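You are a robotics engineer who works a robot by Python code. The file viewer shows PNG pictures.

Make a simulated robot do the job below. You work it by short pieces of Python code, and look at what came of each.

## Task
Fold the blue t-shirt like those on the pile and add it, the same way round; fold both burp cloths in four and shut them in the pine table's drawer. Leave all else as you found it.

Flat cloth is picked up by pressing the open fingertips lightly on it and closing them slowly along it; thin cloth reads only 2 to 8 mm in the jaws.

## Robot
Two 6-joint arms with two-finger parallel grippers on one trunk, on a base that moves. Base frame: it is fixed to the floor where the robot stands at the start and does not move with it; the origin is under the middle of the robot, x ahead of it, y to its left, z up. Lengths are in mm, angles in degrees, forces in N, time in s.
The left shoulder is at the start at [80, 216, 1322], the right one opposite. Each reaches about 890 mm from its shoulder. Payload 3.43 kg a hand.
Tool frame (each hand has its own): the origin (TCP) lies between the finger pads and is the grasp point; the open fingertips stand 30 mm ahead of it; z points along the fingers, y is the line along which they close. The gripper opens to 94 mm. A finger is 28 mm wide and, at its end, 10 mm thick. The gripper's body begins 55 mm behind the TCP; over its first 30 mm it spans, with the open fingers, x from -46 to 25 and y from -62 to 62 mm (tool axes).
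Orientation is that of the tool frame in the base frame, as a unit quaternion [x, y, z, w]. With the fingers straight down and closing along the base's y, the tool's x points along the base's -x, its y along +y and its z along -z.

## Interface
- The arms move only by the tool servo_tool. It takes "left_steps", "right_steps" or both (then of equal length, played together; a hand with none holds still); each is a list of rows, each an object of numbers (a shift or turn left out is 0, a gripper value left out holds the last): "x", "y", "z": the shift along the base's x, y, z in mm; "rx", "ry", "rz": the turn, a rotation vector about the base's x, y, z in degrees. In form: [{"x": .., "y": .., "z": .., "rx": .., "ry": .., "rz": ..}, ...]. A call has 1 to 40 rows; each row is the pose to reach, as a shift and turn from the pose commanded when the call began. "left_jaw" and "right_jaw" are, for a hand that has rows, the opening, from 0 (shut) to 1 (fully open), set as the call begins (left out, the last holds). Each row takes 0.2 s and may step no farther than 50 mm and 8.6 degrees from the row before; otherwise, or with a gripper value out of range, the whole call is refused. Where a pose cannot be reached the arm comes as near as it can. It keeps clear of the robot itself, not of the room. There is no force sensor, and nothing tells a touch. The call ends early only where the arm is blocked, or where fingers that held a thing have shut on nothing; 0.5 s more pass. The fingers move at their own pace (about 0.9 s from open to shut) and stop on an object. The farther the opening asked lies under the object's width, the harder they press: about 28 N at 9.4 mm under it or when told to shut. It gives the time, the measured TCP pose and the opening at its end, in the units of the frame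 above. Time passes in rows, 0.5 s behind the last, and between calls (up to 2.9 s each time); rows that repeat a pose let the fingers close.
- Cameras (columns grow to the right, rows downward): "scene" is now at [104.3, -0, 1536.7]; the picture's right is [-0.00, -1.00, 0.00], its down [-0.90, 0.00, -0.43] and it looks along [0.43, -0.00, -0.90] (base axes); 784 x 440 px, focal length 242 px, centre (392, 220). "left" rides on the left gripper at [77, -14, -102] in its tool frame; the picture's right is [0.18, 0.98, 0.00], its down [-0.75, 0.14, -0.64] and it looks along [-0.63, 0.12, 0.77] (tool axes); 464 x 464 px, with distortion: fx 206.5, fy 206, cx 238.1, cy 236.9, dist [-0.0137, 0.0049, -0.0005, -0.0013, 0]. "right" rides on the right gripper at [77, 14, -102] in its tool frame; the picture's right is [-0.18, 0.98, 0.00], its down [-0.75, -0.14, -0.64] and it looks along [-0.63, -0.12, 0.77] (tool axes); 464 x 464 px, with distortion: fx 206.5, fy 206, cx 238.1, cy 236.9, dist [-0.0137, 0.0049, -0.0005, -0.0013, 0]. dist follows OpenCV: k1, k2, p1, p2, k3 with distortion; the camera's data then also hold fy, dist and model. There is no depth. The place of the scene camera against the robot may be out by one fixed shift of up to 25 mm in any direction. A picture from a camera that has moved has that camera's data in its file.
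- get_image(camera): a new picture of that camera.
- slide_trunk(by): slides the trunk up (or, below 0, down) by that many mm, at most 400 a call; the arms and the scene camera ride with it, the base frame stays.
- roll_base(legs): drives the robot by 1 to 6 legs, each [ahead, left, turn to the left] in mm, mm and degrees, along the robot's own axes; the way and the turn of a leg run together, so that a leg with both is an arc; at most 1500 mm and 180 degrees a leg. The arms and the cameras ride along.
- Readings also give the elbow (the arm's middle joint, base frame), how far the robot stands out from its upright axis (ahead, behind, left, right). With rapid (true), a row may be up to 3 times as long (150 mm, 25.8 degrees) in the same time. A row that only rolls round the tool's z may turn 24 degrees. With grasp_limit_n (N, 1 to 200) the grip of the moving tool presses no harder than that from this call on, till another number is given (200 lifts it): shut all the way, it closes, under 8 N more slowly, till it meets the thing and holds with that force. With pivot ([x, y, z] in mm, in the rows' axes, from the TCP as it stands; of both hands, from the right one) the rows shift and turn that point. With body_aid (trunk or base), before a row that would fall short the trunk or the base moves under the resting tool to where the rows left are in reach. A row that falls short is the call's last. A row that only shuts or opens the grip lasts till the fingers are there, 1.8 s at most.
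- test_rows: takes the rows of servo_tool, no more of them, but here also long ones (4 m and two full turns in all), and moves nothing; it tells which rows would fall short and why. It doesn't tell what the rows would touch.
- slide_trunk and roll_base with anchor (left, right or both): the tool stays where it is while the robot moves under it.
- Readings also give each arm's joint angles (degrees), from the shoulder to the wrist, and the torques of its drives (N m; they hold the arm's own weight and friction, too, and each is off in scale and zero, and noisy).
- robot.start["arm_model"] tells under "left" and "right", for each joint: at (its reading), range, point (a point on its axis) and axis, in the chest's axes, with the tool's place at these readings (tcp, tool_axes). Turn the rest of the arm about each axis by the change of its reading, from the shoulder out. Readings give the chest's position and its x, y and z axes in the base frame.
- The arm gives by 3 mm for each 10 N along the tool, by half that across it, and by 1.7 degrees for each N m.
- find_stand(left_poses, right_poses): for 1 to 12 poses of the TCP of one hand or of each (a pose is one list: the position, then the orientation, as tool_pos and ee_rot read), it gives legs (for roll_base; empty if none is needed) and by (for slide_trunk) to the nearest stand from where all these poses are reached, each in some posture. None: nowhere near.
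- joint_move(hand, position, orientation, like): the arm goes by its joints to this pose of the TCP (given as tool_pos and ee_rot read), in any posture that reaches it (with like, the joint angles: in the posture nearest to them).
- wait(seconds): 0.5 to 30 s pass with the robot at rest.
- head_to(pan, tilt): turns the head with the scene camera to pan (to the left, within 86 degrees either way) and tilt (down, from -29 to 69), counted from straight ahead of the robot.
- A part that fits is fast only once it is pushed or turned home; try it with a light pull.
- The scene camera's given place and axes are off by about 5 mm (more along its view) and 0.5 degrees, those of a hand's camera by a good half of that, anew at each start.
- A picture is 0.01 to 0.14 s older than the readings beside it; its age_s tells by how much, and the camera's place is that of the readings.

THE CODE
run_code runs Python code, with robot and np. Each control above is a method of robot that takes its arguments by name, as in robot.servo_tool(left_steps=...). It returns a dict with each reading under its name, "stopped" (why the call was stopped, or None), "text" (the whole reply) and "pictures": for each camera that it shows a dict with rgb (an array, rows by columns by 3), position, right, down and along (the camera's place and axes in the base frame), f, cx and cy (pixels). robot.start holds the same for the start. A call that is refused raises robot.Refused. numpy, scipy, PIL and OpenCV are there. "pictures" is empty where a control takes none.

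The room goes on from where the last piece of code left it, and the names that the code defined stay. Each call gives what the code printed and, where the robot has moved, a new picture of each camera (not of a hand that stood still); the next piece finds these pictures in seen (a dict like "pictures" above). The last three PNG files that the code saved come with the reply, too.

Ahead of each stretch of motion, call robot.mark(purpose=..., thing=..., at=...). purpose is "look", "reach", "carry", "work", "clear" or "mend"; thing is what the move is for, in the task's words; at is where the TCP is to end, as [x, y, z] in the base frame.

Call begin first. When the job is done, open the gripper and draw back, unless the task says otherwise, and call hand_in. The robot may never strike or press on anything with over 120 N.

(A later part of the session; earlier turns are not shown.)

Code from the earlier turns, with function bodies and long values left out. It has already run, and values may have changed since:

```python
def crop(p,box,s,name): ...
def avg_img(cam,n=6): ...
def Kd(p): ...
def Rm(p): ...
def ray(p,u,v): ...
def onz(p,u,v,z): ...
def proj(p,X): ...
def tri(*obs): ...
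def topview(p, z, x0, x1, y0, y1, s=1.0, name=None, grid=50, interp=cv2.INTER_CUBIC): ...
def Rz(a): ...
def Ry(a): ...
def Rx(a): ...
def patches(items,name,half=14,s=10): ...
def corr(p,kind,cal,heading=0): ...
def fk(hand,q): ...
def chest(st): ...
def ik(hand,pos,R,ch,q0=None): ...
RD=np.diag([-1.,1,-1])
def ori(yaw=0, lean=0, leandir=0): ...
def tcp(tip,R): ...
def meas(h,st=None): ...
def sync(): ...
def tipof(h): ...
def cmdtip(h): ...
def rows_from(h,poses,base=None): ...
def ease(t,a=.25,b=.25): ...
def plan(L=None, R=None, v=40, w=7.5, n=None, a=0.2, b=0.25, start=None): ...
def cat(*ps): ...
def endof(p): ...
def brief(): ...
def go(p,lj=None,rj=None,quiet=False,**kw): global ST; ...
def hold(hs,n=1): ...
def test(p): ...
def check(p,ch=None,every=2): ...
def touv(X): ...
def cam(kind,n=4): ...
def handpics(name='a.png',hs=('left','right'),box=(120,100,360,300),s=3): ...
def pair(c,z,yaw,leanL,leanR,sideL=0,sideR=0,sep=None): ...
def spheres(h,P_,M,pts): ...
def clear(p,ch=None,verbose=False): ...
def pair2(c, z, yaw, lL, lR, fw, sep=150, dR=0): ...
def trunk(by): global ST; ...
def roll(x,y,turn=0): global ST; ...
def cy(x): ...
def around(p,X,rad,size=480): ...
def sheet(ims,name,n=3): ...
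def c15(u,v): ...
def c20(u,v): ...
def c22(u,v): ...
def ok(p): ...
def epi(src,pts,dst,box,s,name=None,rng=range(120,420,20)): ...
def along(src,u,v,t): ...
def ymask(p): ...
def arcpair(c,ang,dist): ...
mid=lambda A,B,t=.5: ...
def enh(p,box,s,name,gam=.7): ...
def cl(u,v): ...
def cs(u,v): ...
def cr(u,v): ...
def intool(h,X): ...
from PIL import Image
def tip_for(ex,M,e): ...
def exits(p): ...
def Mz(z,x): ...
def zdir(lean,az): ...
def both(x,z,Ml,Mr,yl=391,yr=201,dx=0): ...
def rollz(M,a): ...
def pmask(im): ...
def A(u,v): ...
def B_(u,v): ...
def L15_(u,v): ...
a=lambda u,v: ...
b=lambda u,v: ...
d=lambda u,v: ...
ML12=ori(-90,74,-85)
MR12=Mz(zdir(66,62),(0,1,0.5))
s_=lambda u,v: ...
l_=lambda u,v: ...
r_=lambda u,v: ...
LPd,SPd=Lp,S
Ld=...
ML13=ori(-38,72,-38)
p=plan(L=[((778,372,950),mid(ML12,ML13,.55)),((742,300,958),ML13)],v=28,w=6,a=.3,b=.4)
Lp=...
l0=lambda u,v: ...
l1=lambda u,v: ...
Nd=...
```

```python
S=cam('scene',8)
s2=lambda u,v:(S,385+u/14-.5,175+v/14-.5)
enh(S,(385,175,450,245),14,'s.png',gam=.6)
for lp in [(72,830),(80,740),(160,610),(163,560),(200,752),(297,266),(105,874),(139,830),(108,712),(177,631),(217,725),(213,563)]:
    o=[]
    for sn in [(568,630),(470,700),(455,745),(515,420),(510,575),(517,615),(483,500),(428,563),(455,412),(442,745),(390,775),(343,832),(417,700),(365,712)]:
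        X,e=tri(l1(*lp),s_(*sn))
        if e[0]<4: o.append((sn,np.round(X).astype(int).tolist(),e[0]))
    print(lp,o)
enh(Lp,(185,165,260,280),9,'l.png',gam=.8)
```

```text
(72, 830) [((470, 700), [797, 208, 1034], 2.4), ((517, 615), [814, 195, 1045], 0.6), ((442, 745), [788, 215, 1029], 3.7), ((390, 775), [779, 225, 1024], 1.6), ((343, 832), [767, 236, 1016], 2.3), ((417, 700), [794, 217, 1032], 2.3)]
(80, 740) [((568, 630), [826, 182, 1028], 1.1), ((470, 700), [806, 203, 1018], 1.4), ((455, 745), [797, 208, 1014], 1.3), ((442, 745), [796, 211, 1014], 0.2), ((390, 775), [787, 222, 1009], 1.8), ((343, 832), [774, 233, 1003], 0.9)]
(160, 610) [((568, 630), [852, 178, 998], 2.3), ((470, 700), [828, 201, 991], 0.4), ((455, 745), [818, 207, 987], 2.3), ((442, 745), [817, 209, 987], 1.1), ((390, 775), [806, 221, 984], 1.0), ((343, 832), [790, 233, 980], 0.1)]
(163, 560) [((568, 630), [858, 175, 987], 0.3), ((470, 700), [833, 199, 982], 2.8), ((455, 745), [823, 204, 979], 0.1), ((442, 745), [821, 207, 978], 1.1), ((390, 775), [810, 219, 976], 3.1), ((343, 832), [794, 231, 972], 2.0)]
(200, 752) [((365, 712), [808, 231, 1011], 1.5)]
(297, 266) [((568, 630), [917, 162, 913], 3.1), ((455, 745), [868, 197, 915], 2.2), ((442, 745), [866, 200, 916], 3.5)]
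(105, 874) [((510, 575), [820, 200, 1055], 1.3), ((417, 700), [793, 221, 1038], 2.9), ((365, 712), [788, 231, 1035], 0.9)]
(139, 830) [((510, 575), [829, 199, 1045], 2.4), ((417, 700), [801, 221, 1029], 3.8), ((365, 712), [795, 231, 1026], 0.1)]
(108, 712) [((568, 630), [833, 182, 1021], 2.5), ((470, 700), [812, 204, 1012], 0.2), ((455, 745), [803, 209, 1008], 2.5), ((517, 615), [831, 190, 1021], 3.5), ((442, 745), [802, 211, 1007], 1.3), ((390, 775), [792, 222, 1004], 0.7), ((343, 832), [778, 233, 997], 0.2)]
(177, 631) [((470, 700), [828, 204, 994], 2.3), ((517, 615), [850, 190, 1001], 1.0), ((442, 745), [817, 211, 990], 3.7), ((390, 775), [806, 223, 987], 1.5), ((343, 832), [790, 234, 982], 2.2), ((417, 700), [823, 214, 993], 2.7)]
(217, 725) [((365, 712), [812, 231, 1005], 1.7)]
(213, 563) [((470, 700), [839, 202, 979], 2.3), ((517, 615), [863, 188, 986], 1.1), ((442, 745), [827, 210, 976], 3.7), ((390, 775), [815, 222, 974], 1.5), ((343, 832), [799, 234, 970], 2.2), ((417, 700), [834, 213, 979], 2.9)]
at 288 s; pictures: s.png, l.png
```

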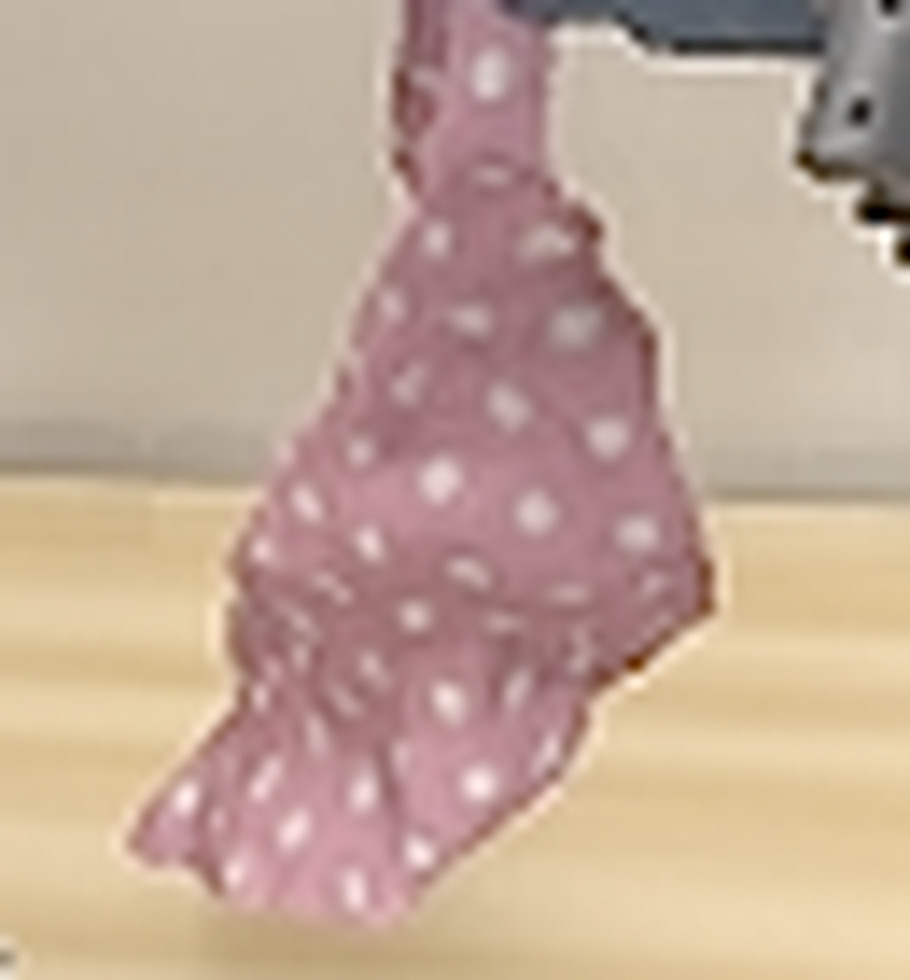

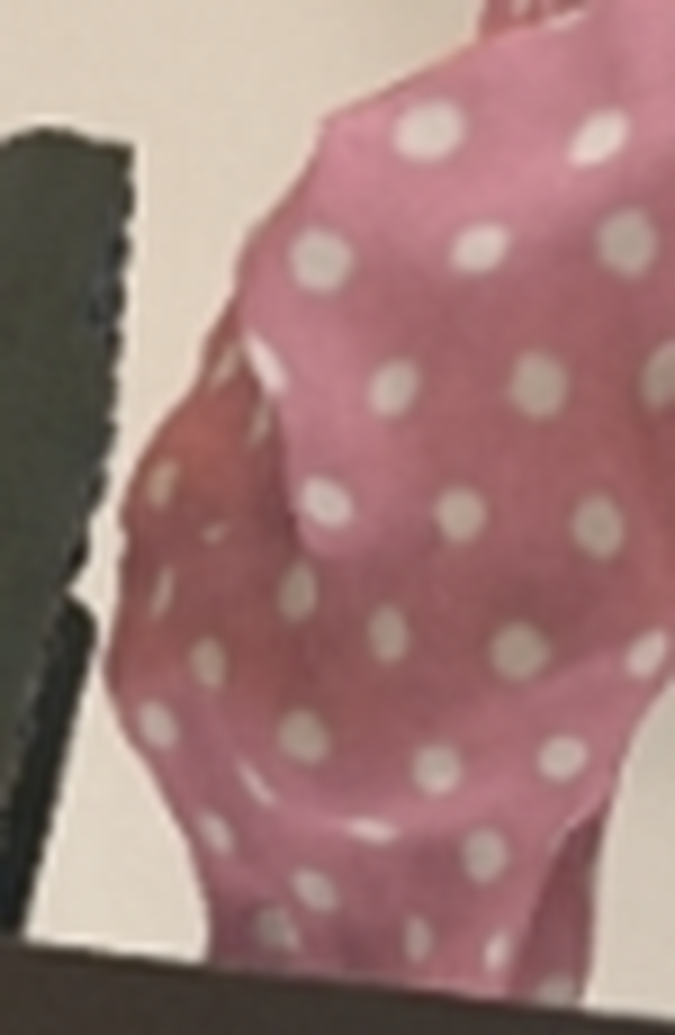

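```python
MR13=Rz(-30)@MR12; ML14=ori(-15,84,-15)
p=plan(L=[((755,280,928),ML14)],R=[((865,325,1185),MR13)],v=16,w=4.5,a=.4,b=.5)
print(len(p['left']));clear(p);check(p,every=5)
if ok(p):
    robot.mark(purpose='reach',thing='second corner of the pink burp cloth',at=[float(x) for x in p['left'][-1][0]])
    go(p,lj=56)
    S=cam('scene',5); Lp=cam('left',4)
    enh(S,(345,150,440,270),8,'s.png');Image.fromarray(Lp['rgb'].astype('uint8')).resize((928,928),Image.LANCZOS).save('l.png')
```

```text
13
arm gap [202, 197, 188, 176, 159, 139, 121, 107, 97, 90, 85, 83, 82]
over table [134, 131, 127, 121, 113, 105, 96, 89, 83, 78, 75, 73, 73]
left 0 [720. 317. 967.] q [-10. -23.   0. 133.  39. -46. -38.] err 0.0 elbow [257. 487. 959.]
left 5 [722. 304. 950.] q [-24. -26.   0. 128.  10. -25. -10.] err 0.0 elbow [250. 518. 965.]
left 10 [726. 289. 933.] q [-38. -24.   0. 120. -60. -24.  60.] err 0.0 elbow [275. 538. 960.]
left 12 [726. 288. 931.] q [-39. -24.   0. 119. -64. -26.  64.] err 0.0 elbow [278. 539. 960.]
right 0 [ 837.  222. 1187.] q [ -2.  28.   0. 126.  52. -99. 128.] err 0.0 elbow [ 574.   48. 1003.]
right 5 [ 839.  263. 1192.] q [-13.  26.   0. 131.  30. -95. 138.] err 0.0 elbow [560.  85. 997.]
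right 10 [ 841.  307. 1197.] q [-27.  27.   0. 131.   5. -92. 148.] err 0.0 elbow [ 548.  131. 1000.]
right 12 [ 842.  310. 1197.] q [-28.  27.   0. 130.   3. -92. 149.] err 0.0 elbow [ 547.  135. 1001.]
t 291.3 stopped None chest [290.2, 252.4, 1306.2]
  left tip [754.1 280.7 929.1] cmd [755. 280. 928.] w 55.8 q [-39.4, -23.9, 0.0, 119.4, -64.5, -26.0, 64.6] tq [0.16, 2.63, 0.3, 6.44, -0.6, 0.43, 0.06] elbow [278.0, 539.0, 960.0]
  right tip [ 864.3  325.1 1185.4] cmd [ 865.  325. 1185.] w 2.0 q [-28.3, 27.4, 0.0, 130.4, 2.5, -92.0, 149.1] tq [-0.01, 14.84, 0.11, 4.83, -0.01, 1.16, 0.03] elbow [548.0, 136.0, 1002.0]
at 292 s; pictures: scene, right, left, s.png, l.png
```

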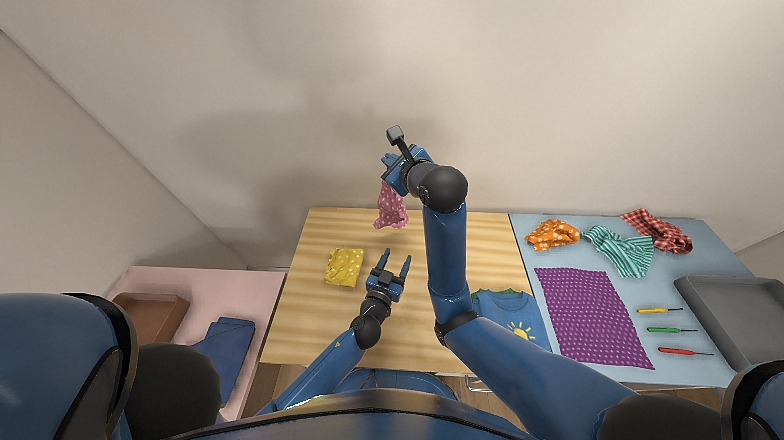

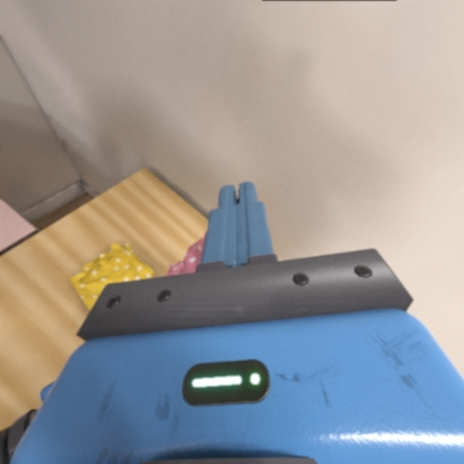

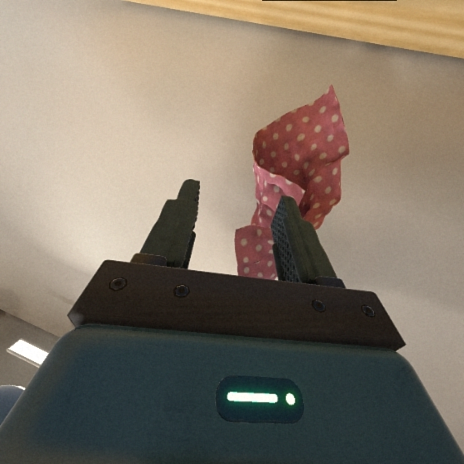

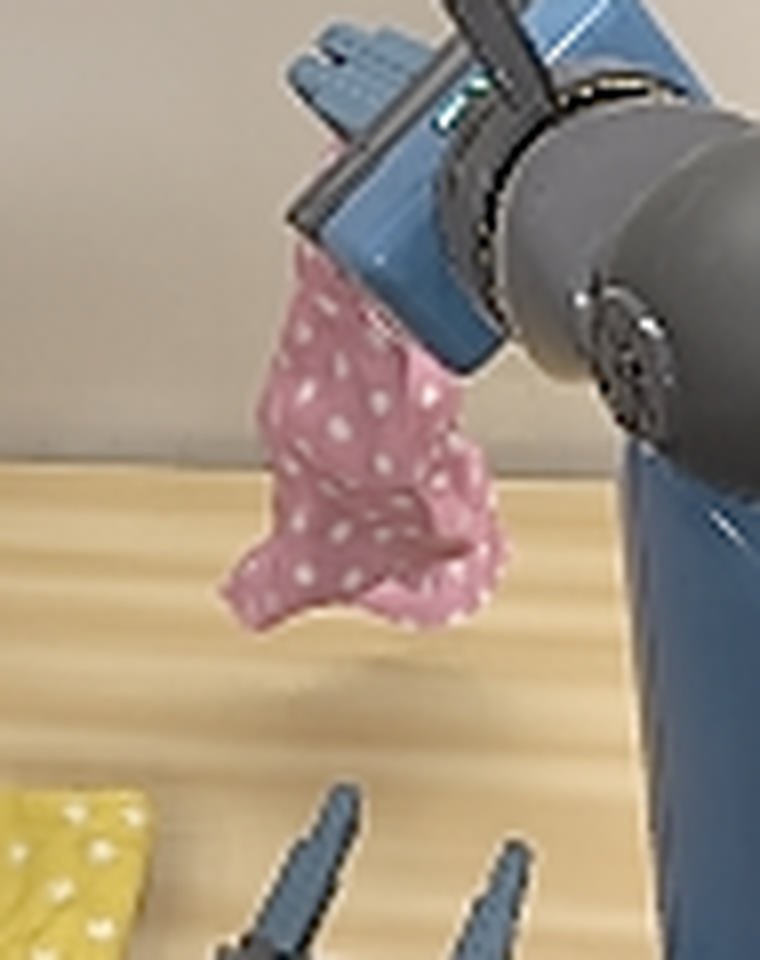

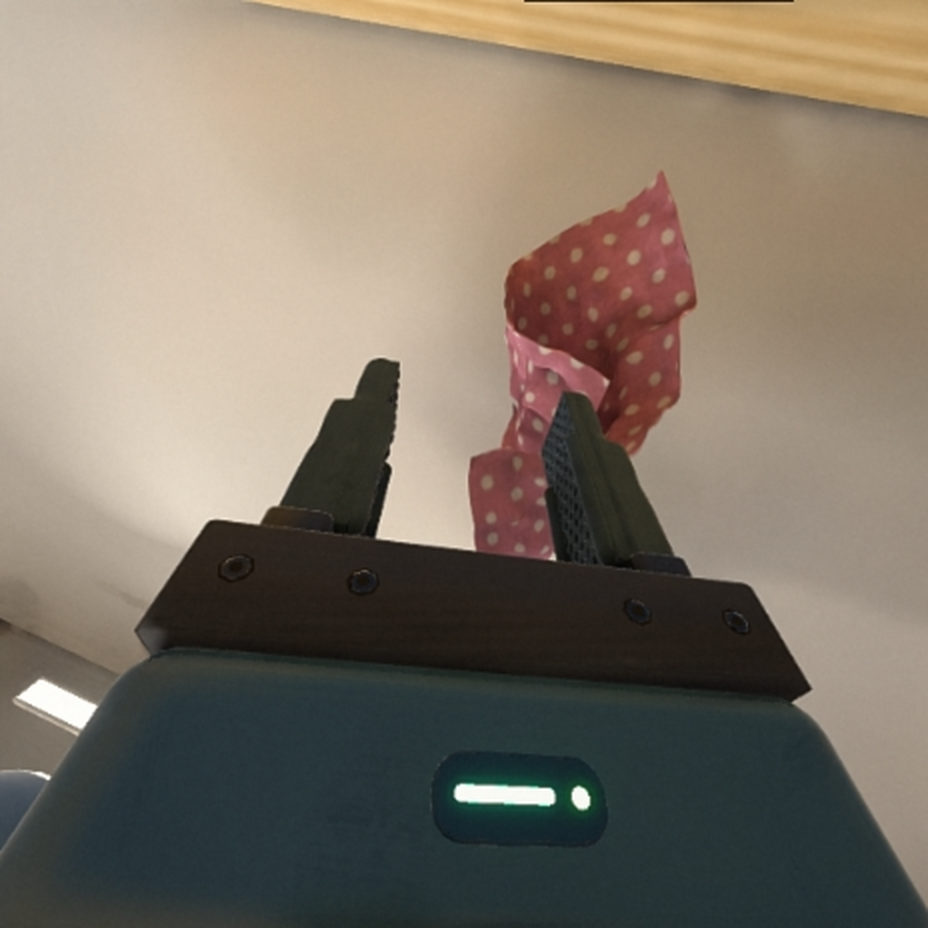

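```python
S=cam('scene',8); Lp=cam('left',4)
enh(S,(365,180,420,235),17,'s.png',gam=.6);enh(Lp,(225,75,360,285),5,'l.png',gam=.7)
```

```text
at 292 s; pictures: s.png, l.png
```

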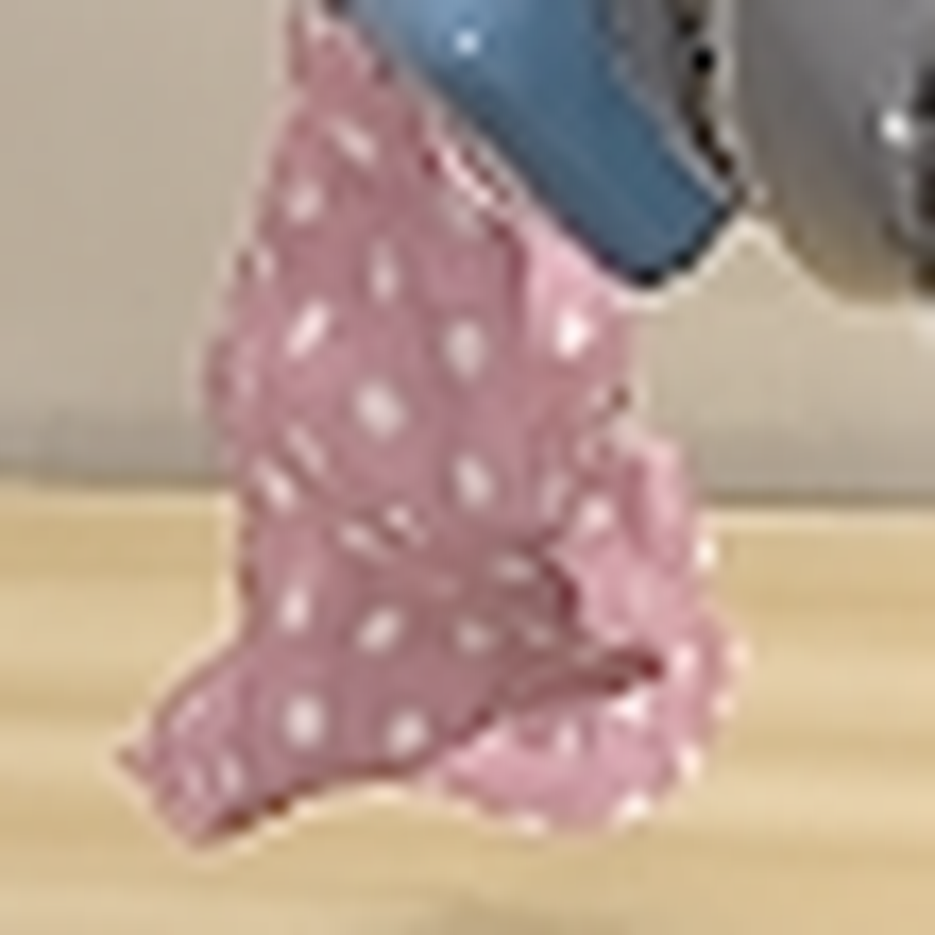

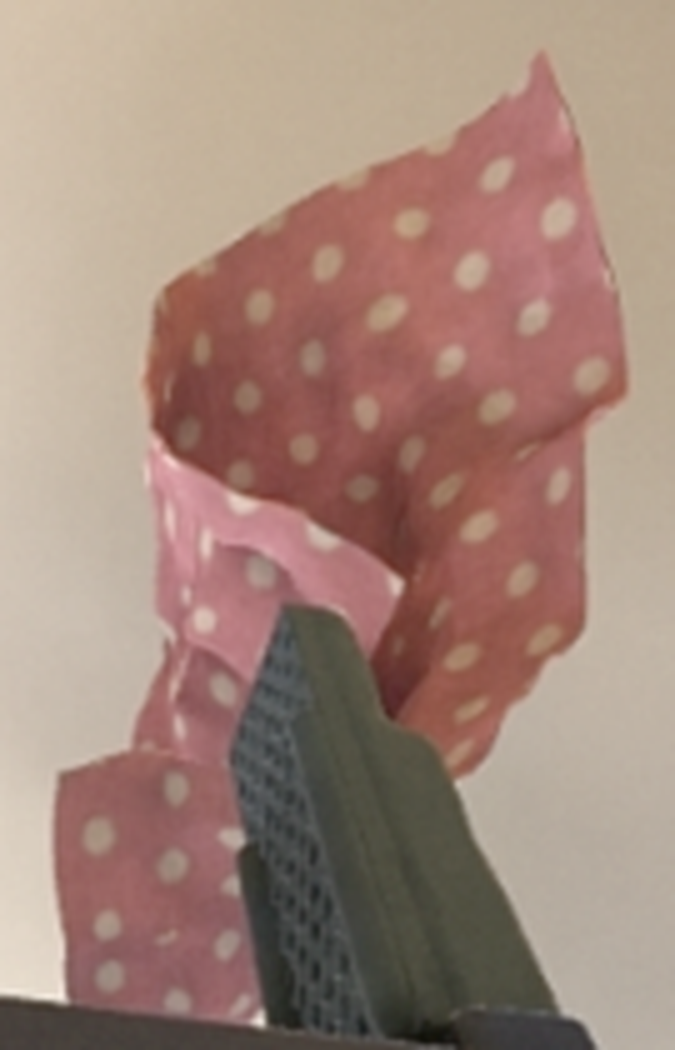

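```python
s3=lambda u,v:(S,365+u/17-.5,180+v/17-.5); l2=lambda u,v:(Lp,225+u/5-.5,75+v/5-.5)
pin=np.array([864,325,1180.])
for n,o in [('G',(l2(404,582),s3(418,780))),('G dot1',(l2(322,537),s3(530,822))),('G dot2',(l2(243,503),s3(632,808))),('G dot3',(l2(155,450),s3(685,765))),('in',(l2(261,571),s3(568,738))),('in2',(l2(203,619),s3(630,708))),('K',(l2(59,773),s3(662,665))),('low',(l2(541,50),s3(120,760))),('F',(l2(583,632),s3(205,850)))]:
    X,e=tri(*o);print(n,X,e,round(np.linalg.norm(X-pin)))
print(tri(l2(59,773),s3(575,600)))
```

```text
G [847.3 326.3 936.4] [9.3, 9.3] 244
G dot1 [844.8 305.5 930.8] [9.9, 9.9] 251
G dot2 [851.7 286.8 929.8] [10.0, 10.0] 253
G dot3 [865.1 270.5 926.9] [2.8, 2.8] 259
in [855.1 297.4 944.9] [7.8, 7.8] 237
in2 [852.8 286.7 959.2] [8.5, 8.5] 224
K [831.2 271.9 999.4] [0.1, 0.1] 191
low [920.  362.2 837.4] [29.9, 29.9] 349
F [829.5 362.1 931.6] [7.3, 7.3] 254
(array([ 838.5,  279.4, 1004.5]), [8.5, 8.5])
at 292 s; pictures: none, as the robot has not moved
```

```python
epi(Lp,[l2(404,582)[1:],l2(322,537)[1:],l2(243,503)[1:],l2(541,50)[1:]],S,(365,195,420,240),18,'e.png',range(200,340,10))
for r in (220,230,240,250,260): print(r,np.round(along(Lp,*l2(404,582)[1:],r)) if True else '')
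```

```text
220 [824. 332. 930.]
230 [834. 334. 933.]
240 [843. 335. 936.]
250 [853. 337. 938.]
260 [862. 338. 941.]
at 292 s; pictures: e.png
```

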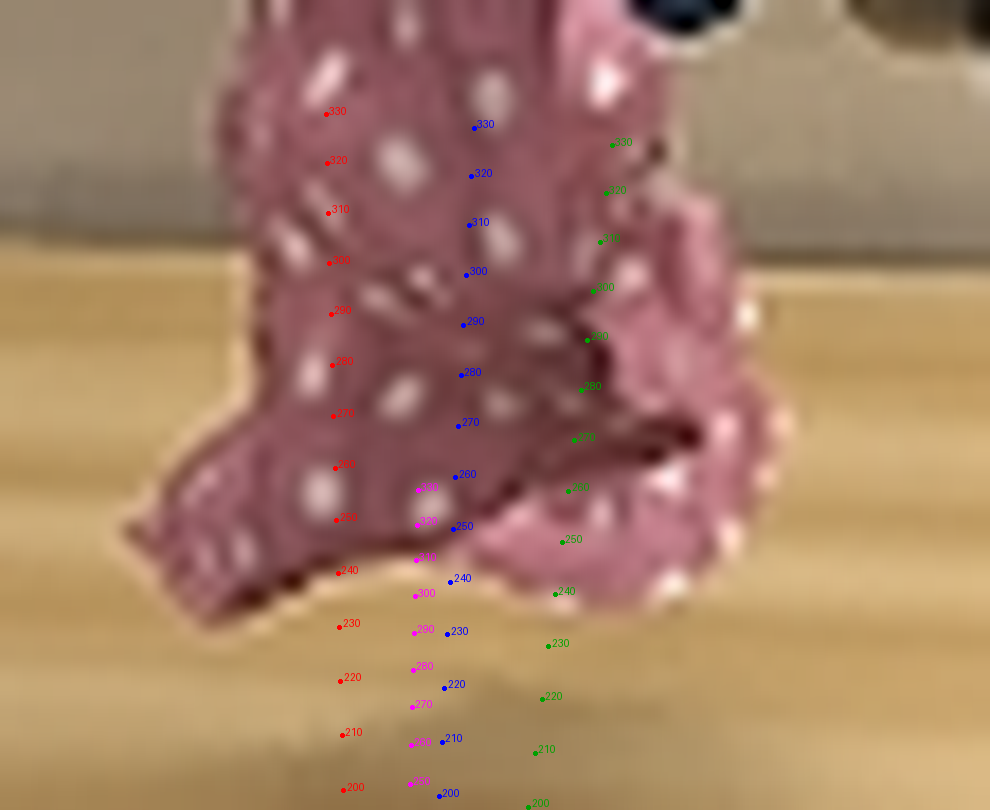

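```python
def swingtwist(M):
    z=M[:,2];lean=np.degrees(np.arccos(-z[2]));az=np.degrees(np.arctan2(z[1],z[0]))
    Sw=ori(0,lean,az)@RD.T;T=Sw.T@M@RD.T
    return np.degrees(np.arctan2(T[1,0],T[0,0])),lean,az
y0,l0_,a0=swingtwist(MR13);print(y0,l0_,a0)
ML15=ori(-85,78,-85)
tR0=cmdtip('right')[0];tR1=np.array([860,245,1155.])
Rw=[];Lw=[]
Lpts=[(745,325,935),(755,375,948),(800,412,962),(855,410,972)]
for t,lp in zip([.25,.5,.75,1],Lpts):
    Rw.append((tR0+(tR1-tR0)*min(1,t*1.2),ori(y0+195*t,l0_+(48-l0_)*min(1,2*t),a0+(25-a0)*t)))
    Lw.append((lp,mid(ML14,ML15,t)))
p=plan(L=Lw,R=Rw,v=26,w=8.3,a=.15,b=.3)
print(len(p['left']));clear(p);check(p,every=6);print(ok(p))
```

```text
-118.08373084419438 65.99999999999999 32.0
31
arm gap [83, 85, 89, 95, 104, 114, 124, 134, 146, 159, 172, 185, 197, 208, 220, 233, 243, 244, 244, 243, 241, 239, 237, 235, 234, 233, 232, 232, 231, 231, 231]
over table [73, 73, 74, 75, 76, 78, 80, 82, 84, 87, 90, 93, 96, 99, 102, 105, 108, 111, 114, 117, 120, 123, 125, 127, 128, 130, 131, 131, 132, 132, 132]
left 0 [726. 289. 931.] q [-39. -24.   0. 119. -64. -25.  64.] err 0.0 elbow [277. 539. 960.]
left 6 [719. 328. 937.] q [-15. -28.   0. 124.  49. -19. -50.] err 0.0 elbow [231. 504. 970.]
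left 12 [731. 385. 949.] q [ 14. -20.   0. 121.  74. -64. -74.] err 0.0 elbow [282. 446. 953.]
left 18 [774. 435. 964.] q [ 24.  -0.   0. 107.  80. -91. -74.] err 0.0 elbow [398. 484. 944.]
left 24 [830. 440. 975.] q [  21.   17.    0.   88.   81. -103.  -78.] err 0.0 elbow [499. 522. 971.]
left 30 [852. 439. 978.] q [  19.   24.    0.   78.   81. -107.  -81.] err 0.0 elbow [536. 531. 990.]
right 0 [ 842.  310. 1197.] q [-28.  27.   0. 130.   3. -92. 148.] err 0.0 elbow [ 548.  135. 1001.]
right 6 [ 842.  293. 1194.] q [ -26.   31.    0.  130.    4. -101.  110.] err 0.0 elbow [ 566.  137. 1013.]
right 12 [ 842.  271. 1188.] q [ -24.   35.    0.  128.    4. -112.   60.] err 0.0 elbow [ 587.  138. 1029.]
right 18 [ 841.  247. 1180.] q [ -22.   33.    0.  129.    4. -115.    9.] err 0.0 elbow [ 587.  127. 1025.]
right 24 [ 840.  237. 1176.] q [ -21.   32.    0.  130.    3. -115.  -37.] err 0.0 elbow [ 583.  123. 1021.]
right 30 [ 840.  236. 1175.] q [ -21.   32.    0.  131.    2. -115.  -53.] err 0.0 elbow [ 582.  123. 1020.]
left hand would fall short: row 6 (row 6: the arm can't take that pose from this posture; short by 6.0 mm and 2.0 degrees; another posture of the arm reaches the last pose; with body_aid the robot looks for a place from which the rows are in reach)
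right hand would fall short: row 25, 26, 27, 28, 29, 30, 31 (row 25: joint 6 at its end (1 is at the shoulder); short by 1.0 mm and 151.0 degrees; another posture of the arm reaches the last pose; with body_aid the robot looks for a place from which the rows are in reach)
False
at 292 s; pictures: scene
```

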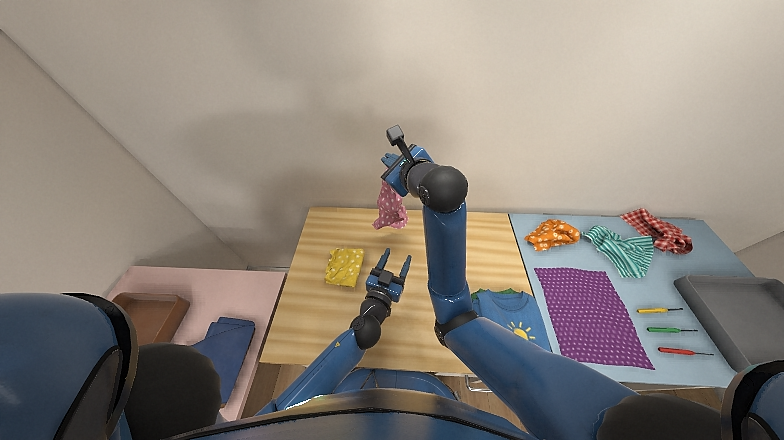

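```python
if '_rf0' not in globals(): _rf0=rows_from
def rows_from(h,x):
    rows=_rf0(h,x);pr=np.zeros(3)
    for r in rows:
        v=np.array([r.get('rx',0),r.get('ry',0),r.get('rz',0)],float);n=np.linalg.norm(v)
        if n>1e-6:
            w=v*(1-360/n)
            if np.linalg.norm(w-pr)<np.linalg.norm(v-pr): v=w
        r['rx'],r['ry'],r['rz']=[float(a) for a in v];pr=v
    return rows
Rw=[];Lw=[]
Lo=[ori(-26,68,-26),ori(-48,68,-48),ori(-68,73,-68),ML15]
for t,lp,lo in zip([.25,.5,.75,1],Lpts,Lo):
    Rw.append((tR0+(tR1-tR0)*min(1,t*1.2),ori(y0+195*t,l0_+(54-l0_)*min(1,2*t),a0+(25-a0)*t)))
    Lw.append((lp,lo))
p=plan(L=Lw,R=Rw,v=26,w=8.3,a=.15,b=.3)
print(len(p['left']));clear(p);check(p,every=5)
if ok(p):
    robot.mark(purpose='work',thing='pink burp cloth: turn its free corner toward the left hand',at=[float(x) for x in p['right'][-1][0]])
    go(p,lj=56)
    S=cam('scene',5); Lp=cam('left',4); Rp=cam('right',3)
    enh(S,(360,150,460,270),8,'s.png');Image.fromarray(Lp['rgb'].astype('uint8')).resize((928,928),Image.LANCZOS).save('l.png')
    Image.fromarray(Rp['rgb'].astype('uint8')).resize((928,928),Image.LANCZOS).save('r.png')
```

```text
31
arm gap [82, 84, 87, 91, 96, 101, 107, 113, 124, 138, 152, 166, 180, 193, 202, 210, 223, 239, 241, 241, 239, 237, 235, 234, 233, 232, 232, 231, 231, 230, 230]
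over table [73, 76, 80, 86, 94, 102, 111, 119, 124, 126, 128, 130, 133, 135, 136, 136, 136, 135, 136, 130, 134, 135, 135, 134, 134, 133, 133, 133, 133, 132, 132]
left 0 [726. 289. 931.] q [-39. -24.   0. 119. -63. -26.  63.] err 0.0 elbow [277. 539. 960.]
left 5 [720. 317. 940.] q [-26. -27.   0. 129.  -7. -28.   7.] err 0.0 elbow [248. 525. 966.]
left 10 [725. 363. 951.] q [  0. -23.   0. 132.  43. -55. -44.] err 0.0 elbow [258. 467. 958.]
left 15 [746. 410. 962.] q [ 19. -10.   0. 123.  64. -84. -62.] err 0.0 elbow [343. 461. 943.]
left 20 [795. 439. 972.] q [ 22.   7.   0. 104.  75. -98. -71.] err 0.0 elbow [442. 502. 952.]
left 25 [837. 440. 977.] q [  20.   19.    0.   86.   80. -105.  -78.] err 0.0 elbow [511. 525. 977.]
left 30 [852. 439. 978.] q [  19.   24.    0.   78.   81. -107.  -81.] err 0.0 elbow [536. 531. 990.]
right 0 [ 842.  310. 1197.] q [-28.  27.   0. 130.   3. -92. 148.] err 0.0 elbow [ 548.  135. 1001.]
right 5 [ 842.  296. 1194.] q [-26.  29.   0. 131.   4. -97. 118.] err 0.0 elbow [ 556.  133. 1006.]
right 10 [ 841.  278. 1188.] q [ -25.   30.    0.  131.    4. -104.   76.] err 0.0 elbow [ 567.  131. 1012.]
right 15 [ 840.  259. 1182.] q [ -23.   31.    0.  131.    3. -108.   34.] err 0.0 elbow [ 571.  126. 1013.]
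right 20 [ 839.  241. 1175.] q [ -21.   29.    0.  133.    4. -108.   -8.] err 0.0 elbow [ 565.  116. 1006.]
right 25 [ 838.  235. 1173.] q [ -21.   28.    0.  133.    3. -108.  -42.] err 0.0 elbow [ 562.  114. 1004.]
right 30 [ 838.  235. 1173.] q [ -21.   28.    0.  134.    3. -108.  -53.] err 0.0 elbow [ 562.  114. 1004.]
t 298.6 stopped None chest [290.4, 252.2, 1306.2]
  left tip [854.3 410.  972.8] cmd [855. 410. 972.] w 55.8 q [19.0, 23.6, 0.0, 79.0, 81.1, -106.8, -80.4] tq [0.59, 14.66, 0.43, 6.18, 1.14, 0.12, 0.02] elbow [534.0, 530.0, 989.0]
  right tip [ 859.8  245.4 1155.6] cmd [ 860.  245. 1155.] w 2.0 q [-21.0, 28.2, 0.0, 133.5, 2.8, -107.9, -52.8] tq [0.15, 15.16, 0.03, 3.94, 0.1, 0.84, -0.08] elbow [563.0, 114.0, 1005.0]
at 299 s; pictures: scene, right, left, s.png, l.png, r.png
```

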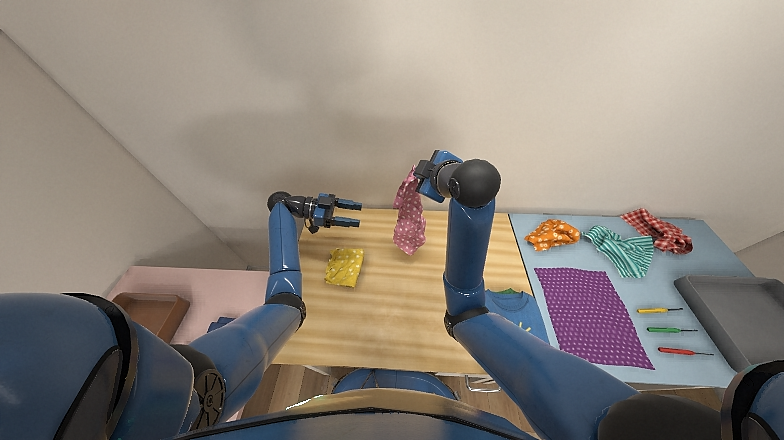

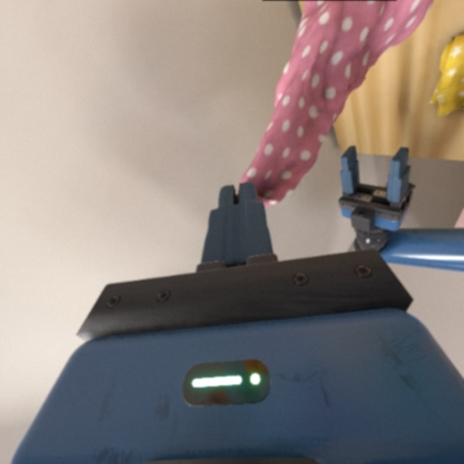

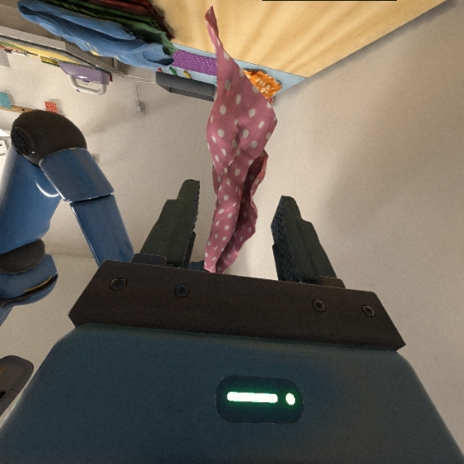

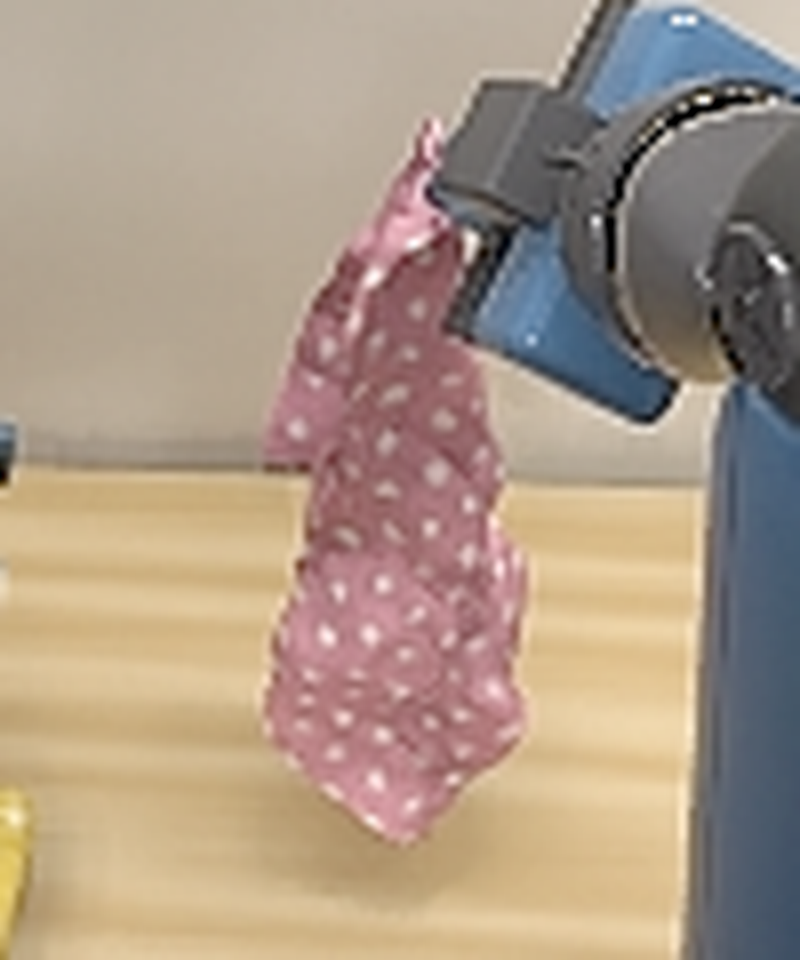

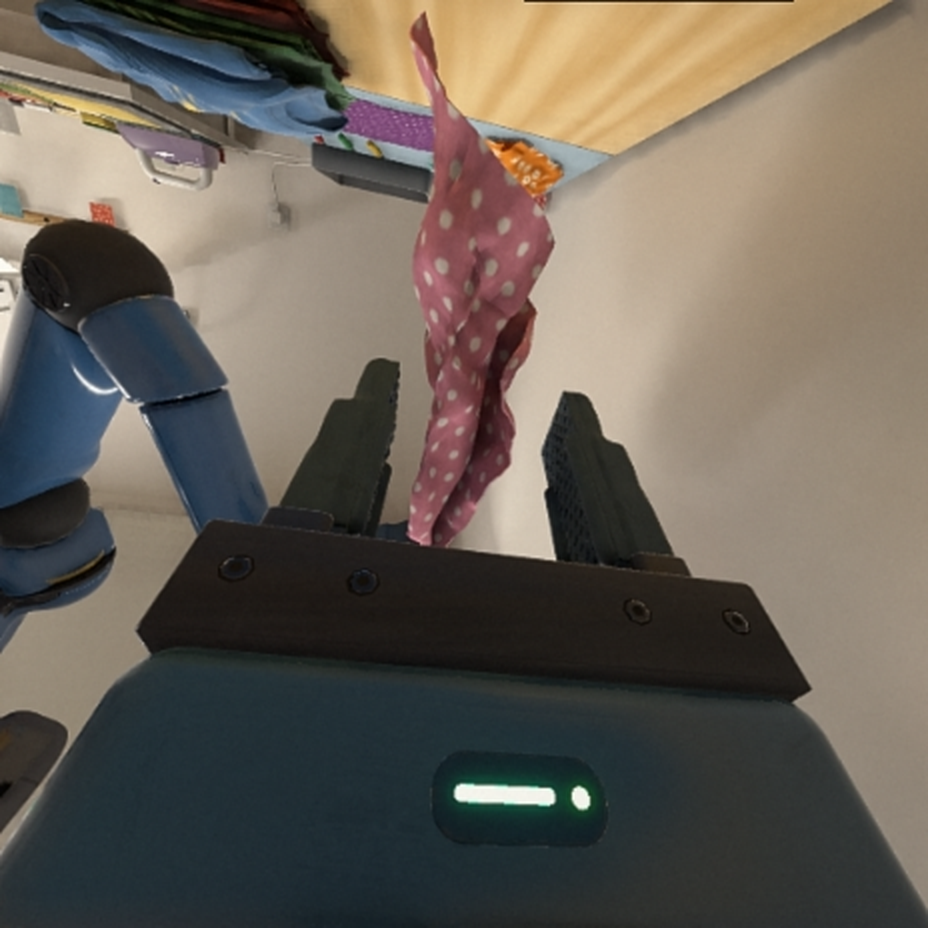

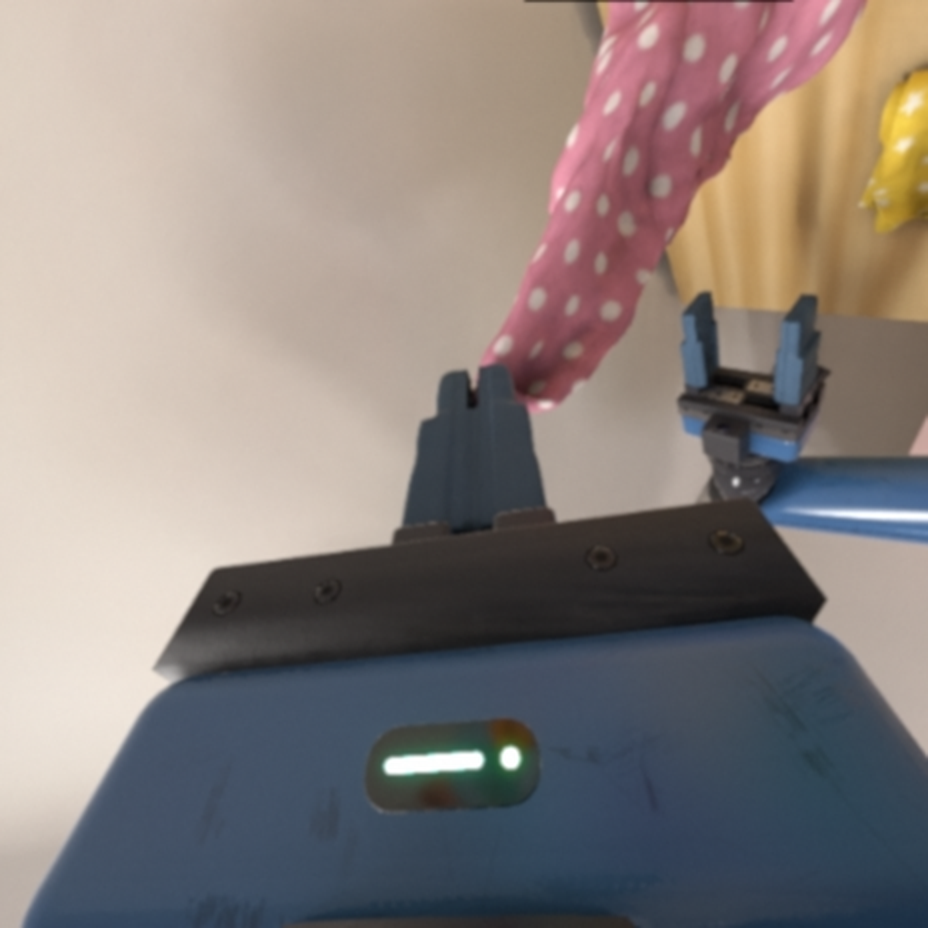

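```python
S=cam('scene',8); Lp=cam('left',5)
enh(S,(385,165,430,225),16,'s.png',gam=.6)
epi(S,[(393,208),(394.5,200),(398.5,208),(396.5,203)],Lp,(200,130,300,280),7,'e.png',range(760,900,10))
enh(Lp,(200,130,300,280),7,'l.png',gam=.6)
```

```text
at 299 s; pictures: s.png, e.png, l.png
```

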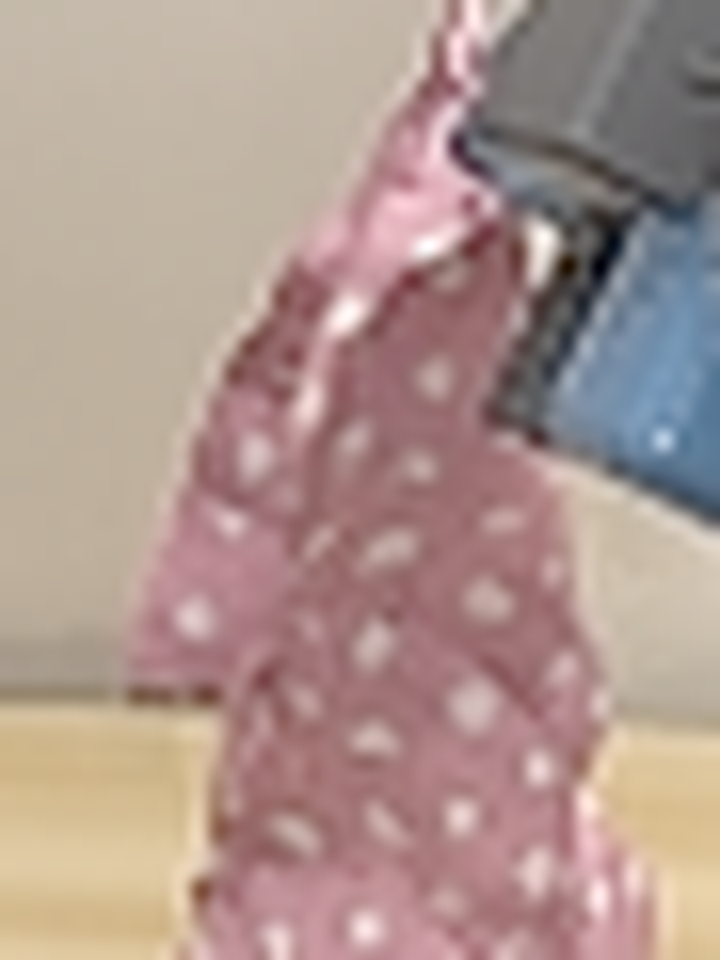

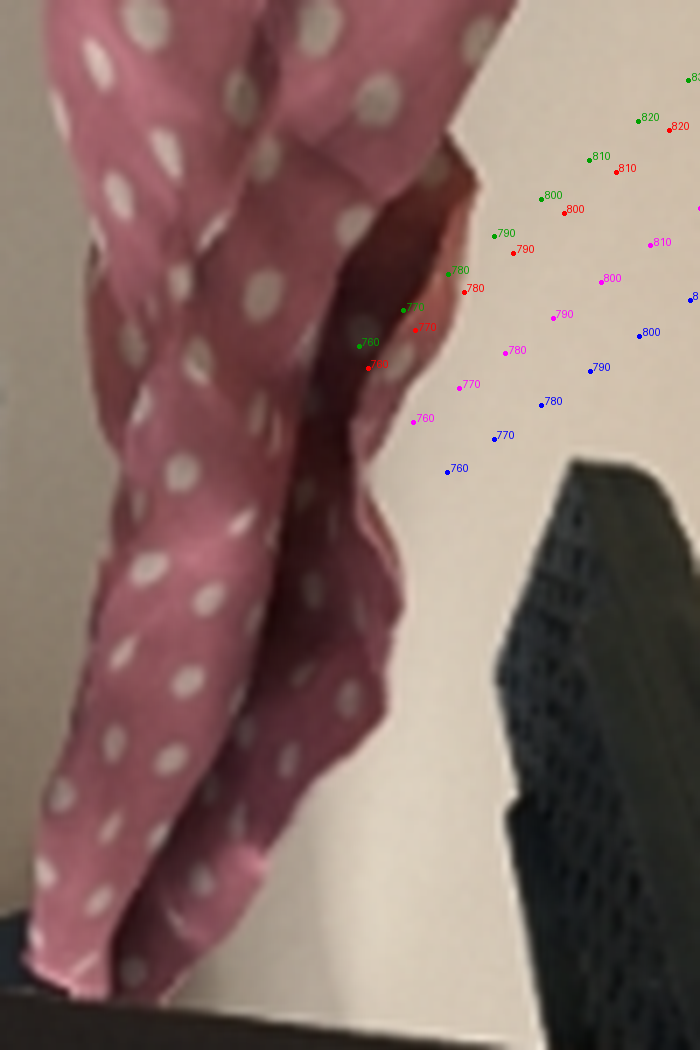

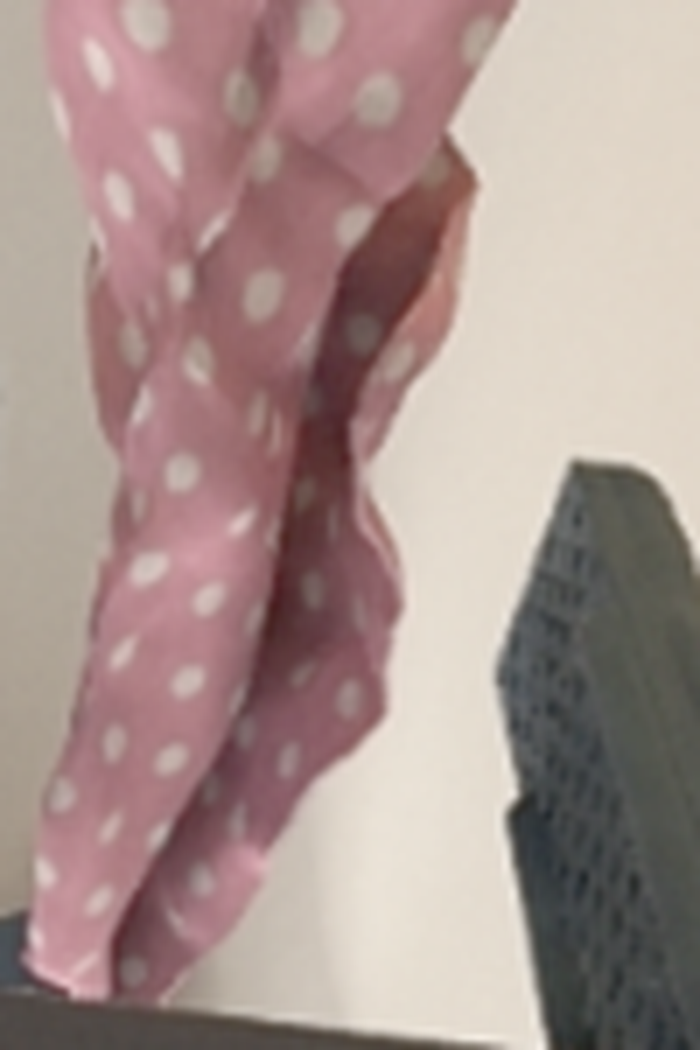

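```python
pin=np.array([860,245,1155.])
for r in (755,760,765,770,775):
    X=along(S,392.8,208,r);print(r,np.round(X),round(np.linalg.norm(X-pin)))
print('dot',tri((S,385+193/16-.5,165+618/16-.5),(Lp,200+398/7-.5,130+360/7-.5)))
print('lower edge far',[np.round(along(S,398.3,208,r)) for r in (770,780,790)])
print('edge kink',tri((S,385+190/16-.5,165+485/16-.5),(Lp,200+358/7-.5,130+450/7-.5)))
```

```text
755 [883. 309. 983.] 185
760 [886. 309. 979.] 189
765 [890. 310. 975.] 193
770 [893. 310. 971.] 197
775 [896. 310. 968.] 202
dot (array([898.1, 297.3, 982.8]), [5.1, 5.1])
lower edge far [array([895., 292., 972.]), array([901., 293., 964.]), array([908., 293., 956.])]
edge kink (array([ 900.7,  296. , 1006.8]), [13.2, 13.2])
at 299 s; pictures: none, as the robot has not moved
```

```python
ML16=ori(-88,80,-88)
p=plan(L=[((890,330,987),ML16)],v=22,w=5,a=.3,b=.5)
check(p,every=10)
if ok(p):
    robot.mark(purpose='reach',thing='second corner of the pink burp cloth',at=[float(x) for x in p['left'][-1][0]])
    Lq=Lp
    go(p,lj=40)
    S=cam('scene',8); Lp=cam('left',5)
    enh(S,(370,175,430,225),16,'s.png',gam=.6);enh(Lp,(170,90,320,280),5.5,'l.png',gam=.6)
    print(proj(Lp,np.array([889,310,976.])),proj(Lp,np.array([898,310,965.])))
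```

```text
left 0 [855. 435. 979.] q [  18.   24.    0.   78.   81. -106.  -81.] err 0.0 elbow [537. 529. 990.]
left 6 [889. 360. 992.] q [   9.   28.    0.   72.   82. -100.  -81.] err 0.0 elbow [ 568.  505. 1005.]
t 300.2 stopped None chest [290.4, 252.2, 1306.2]
  left tip [889.5 330.4 987.7] cmd [890. 330. 987.] w 40.6 q [9.2, 28.2, 0.0, 72.8, 81.6, -99.8, -80.4] tq [0.88, 16.43, 0.84, 5.65, 1.2, 0.18, 0.03] elbow [567.0, 505.0, 1005.0]
  right tip [ 859.8  245.4 1155.6] cmd [ 860.  245. 1155.] w 2.0 q [-21.0, 28.2, 0.0, 133.5, 2.8, -108.0, -52.8] tq [-0.12, 15.03, 0.07, 4.28, 0.04, 0.93, -0.05] elbow [563.0, 114.0, 1005.0]
[[238.1 179.1]] [[252.4 166.8]]
at 300 s; pictures: scene, left, s.png, l.png
```

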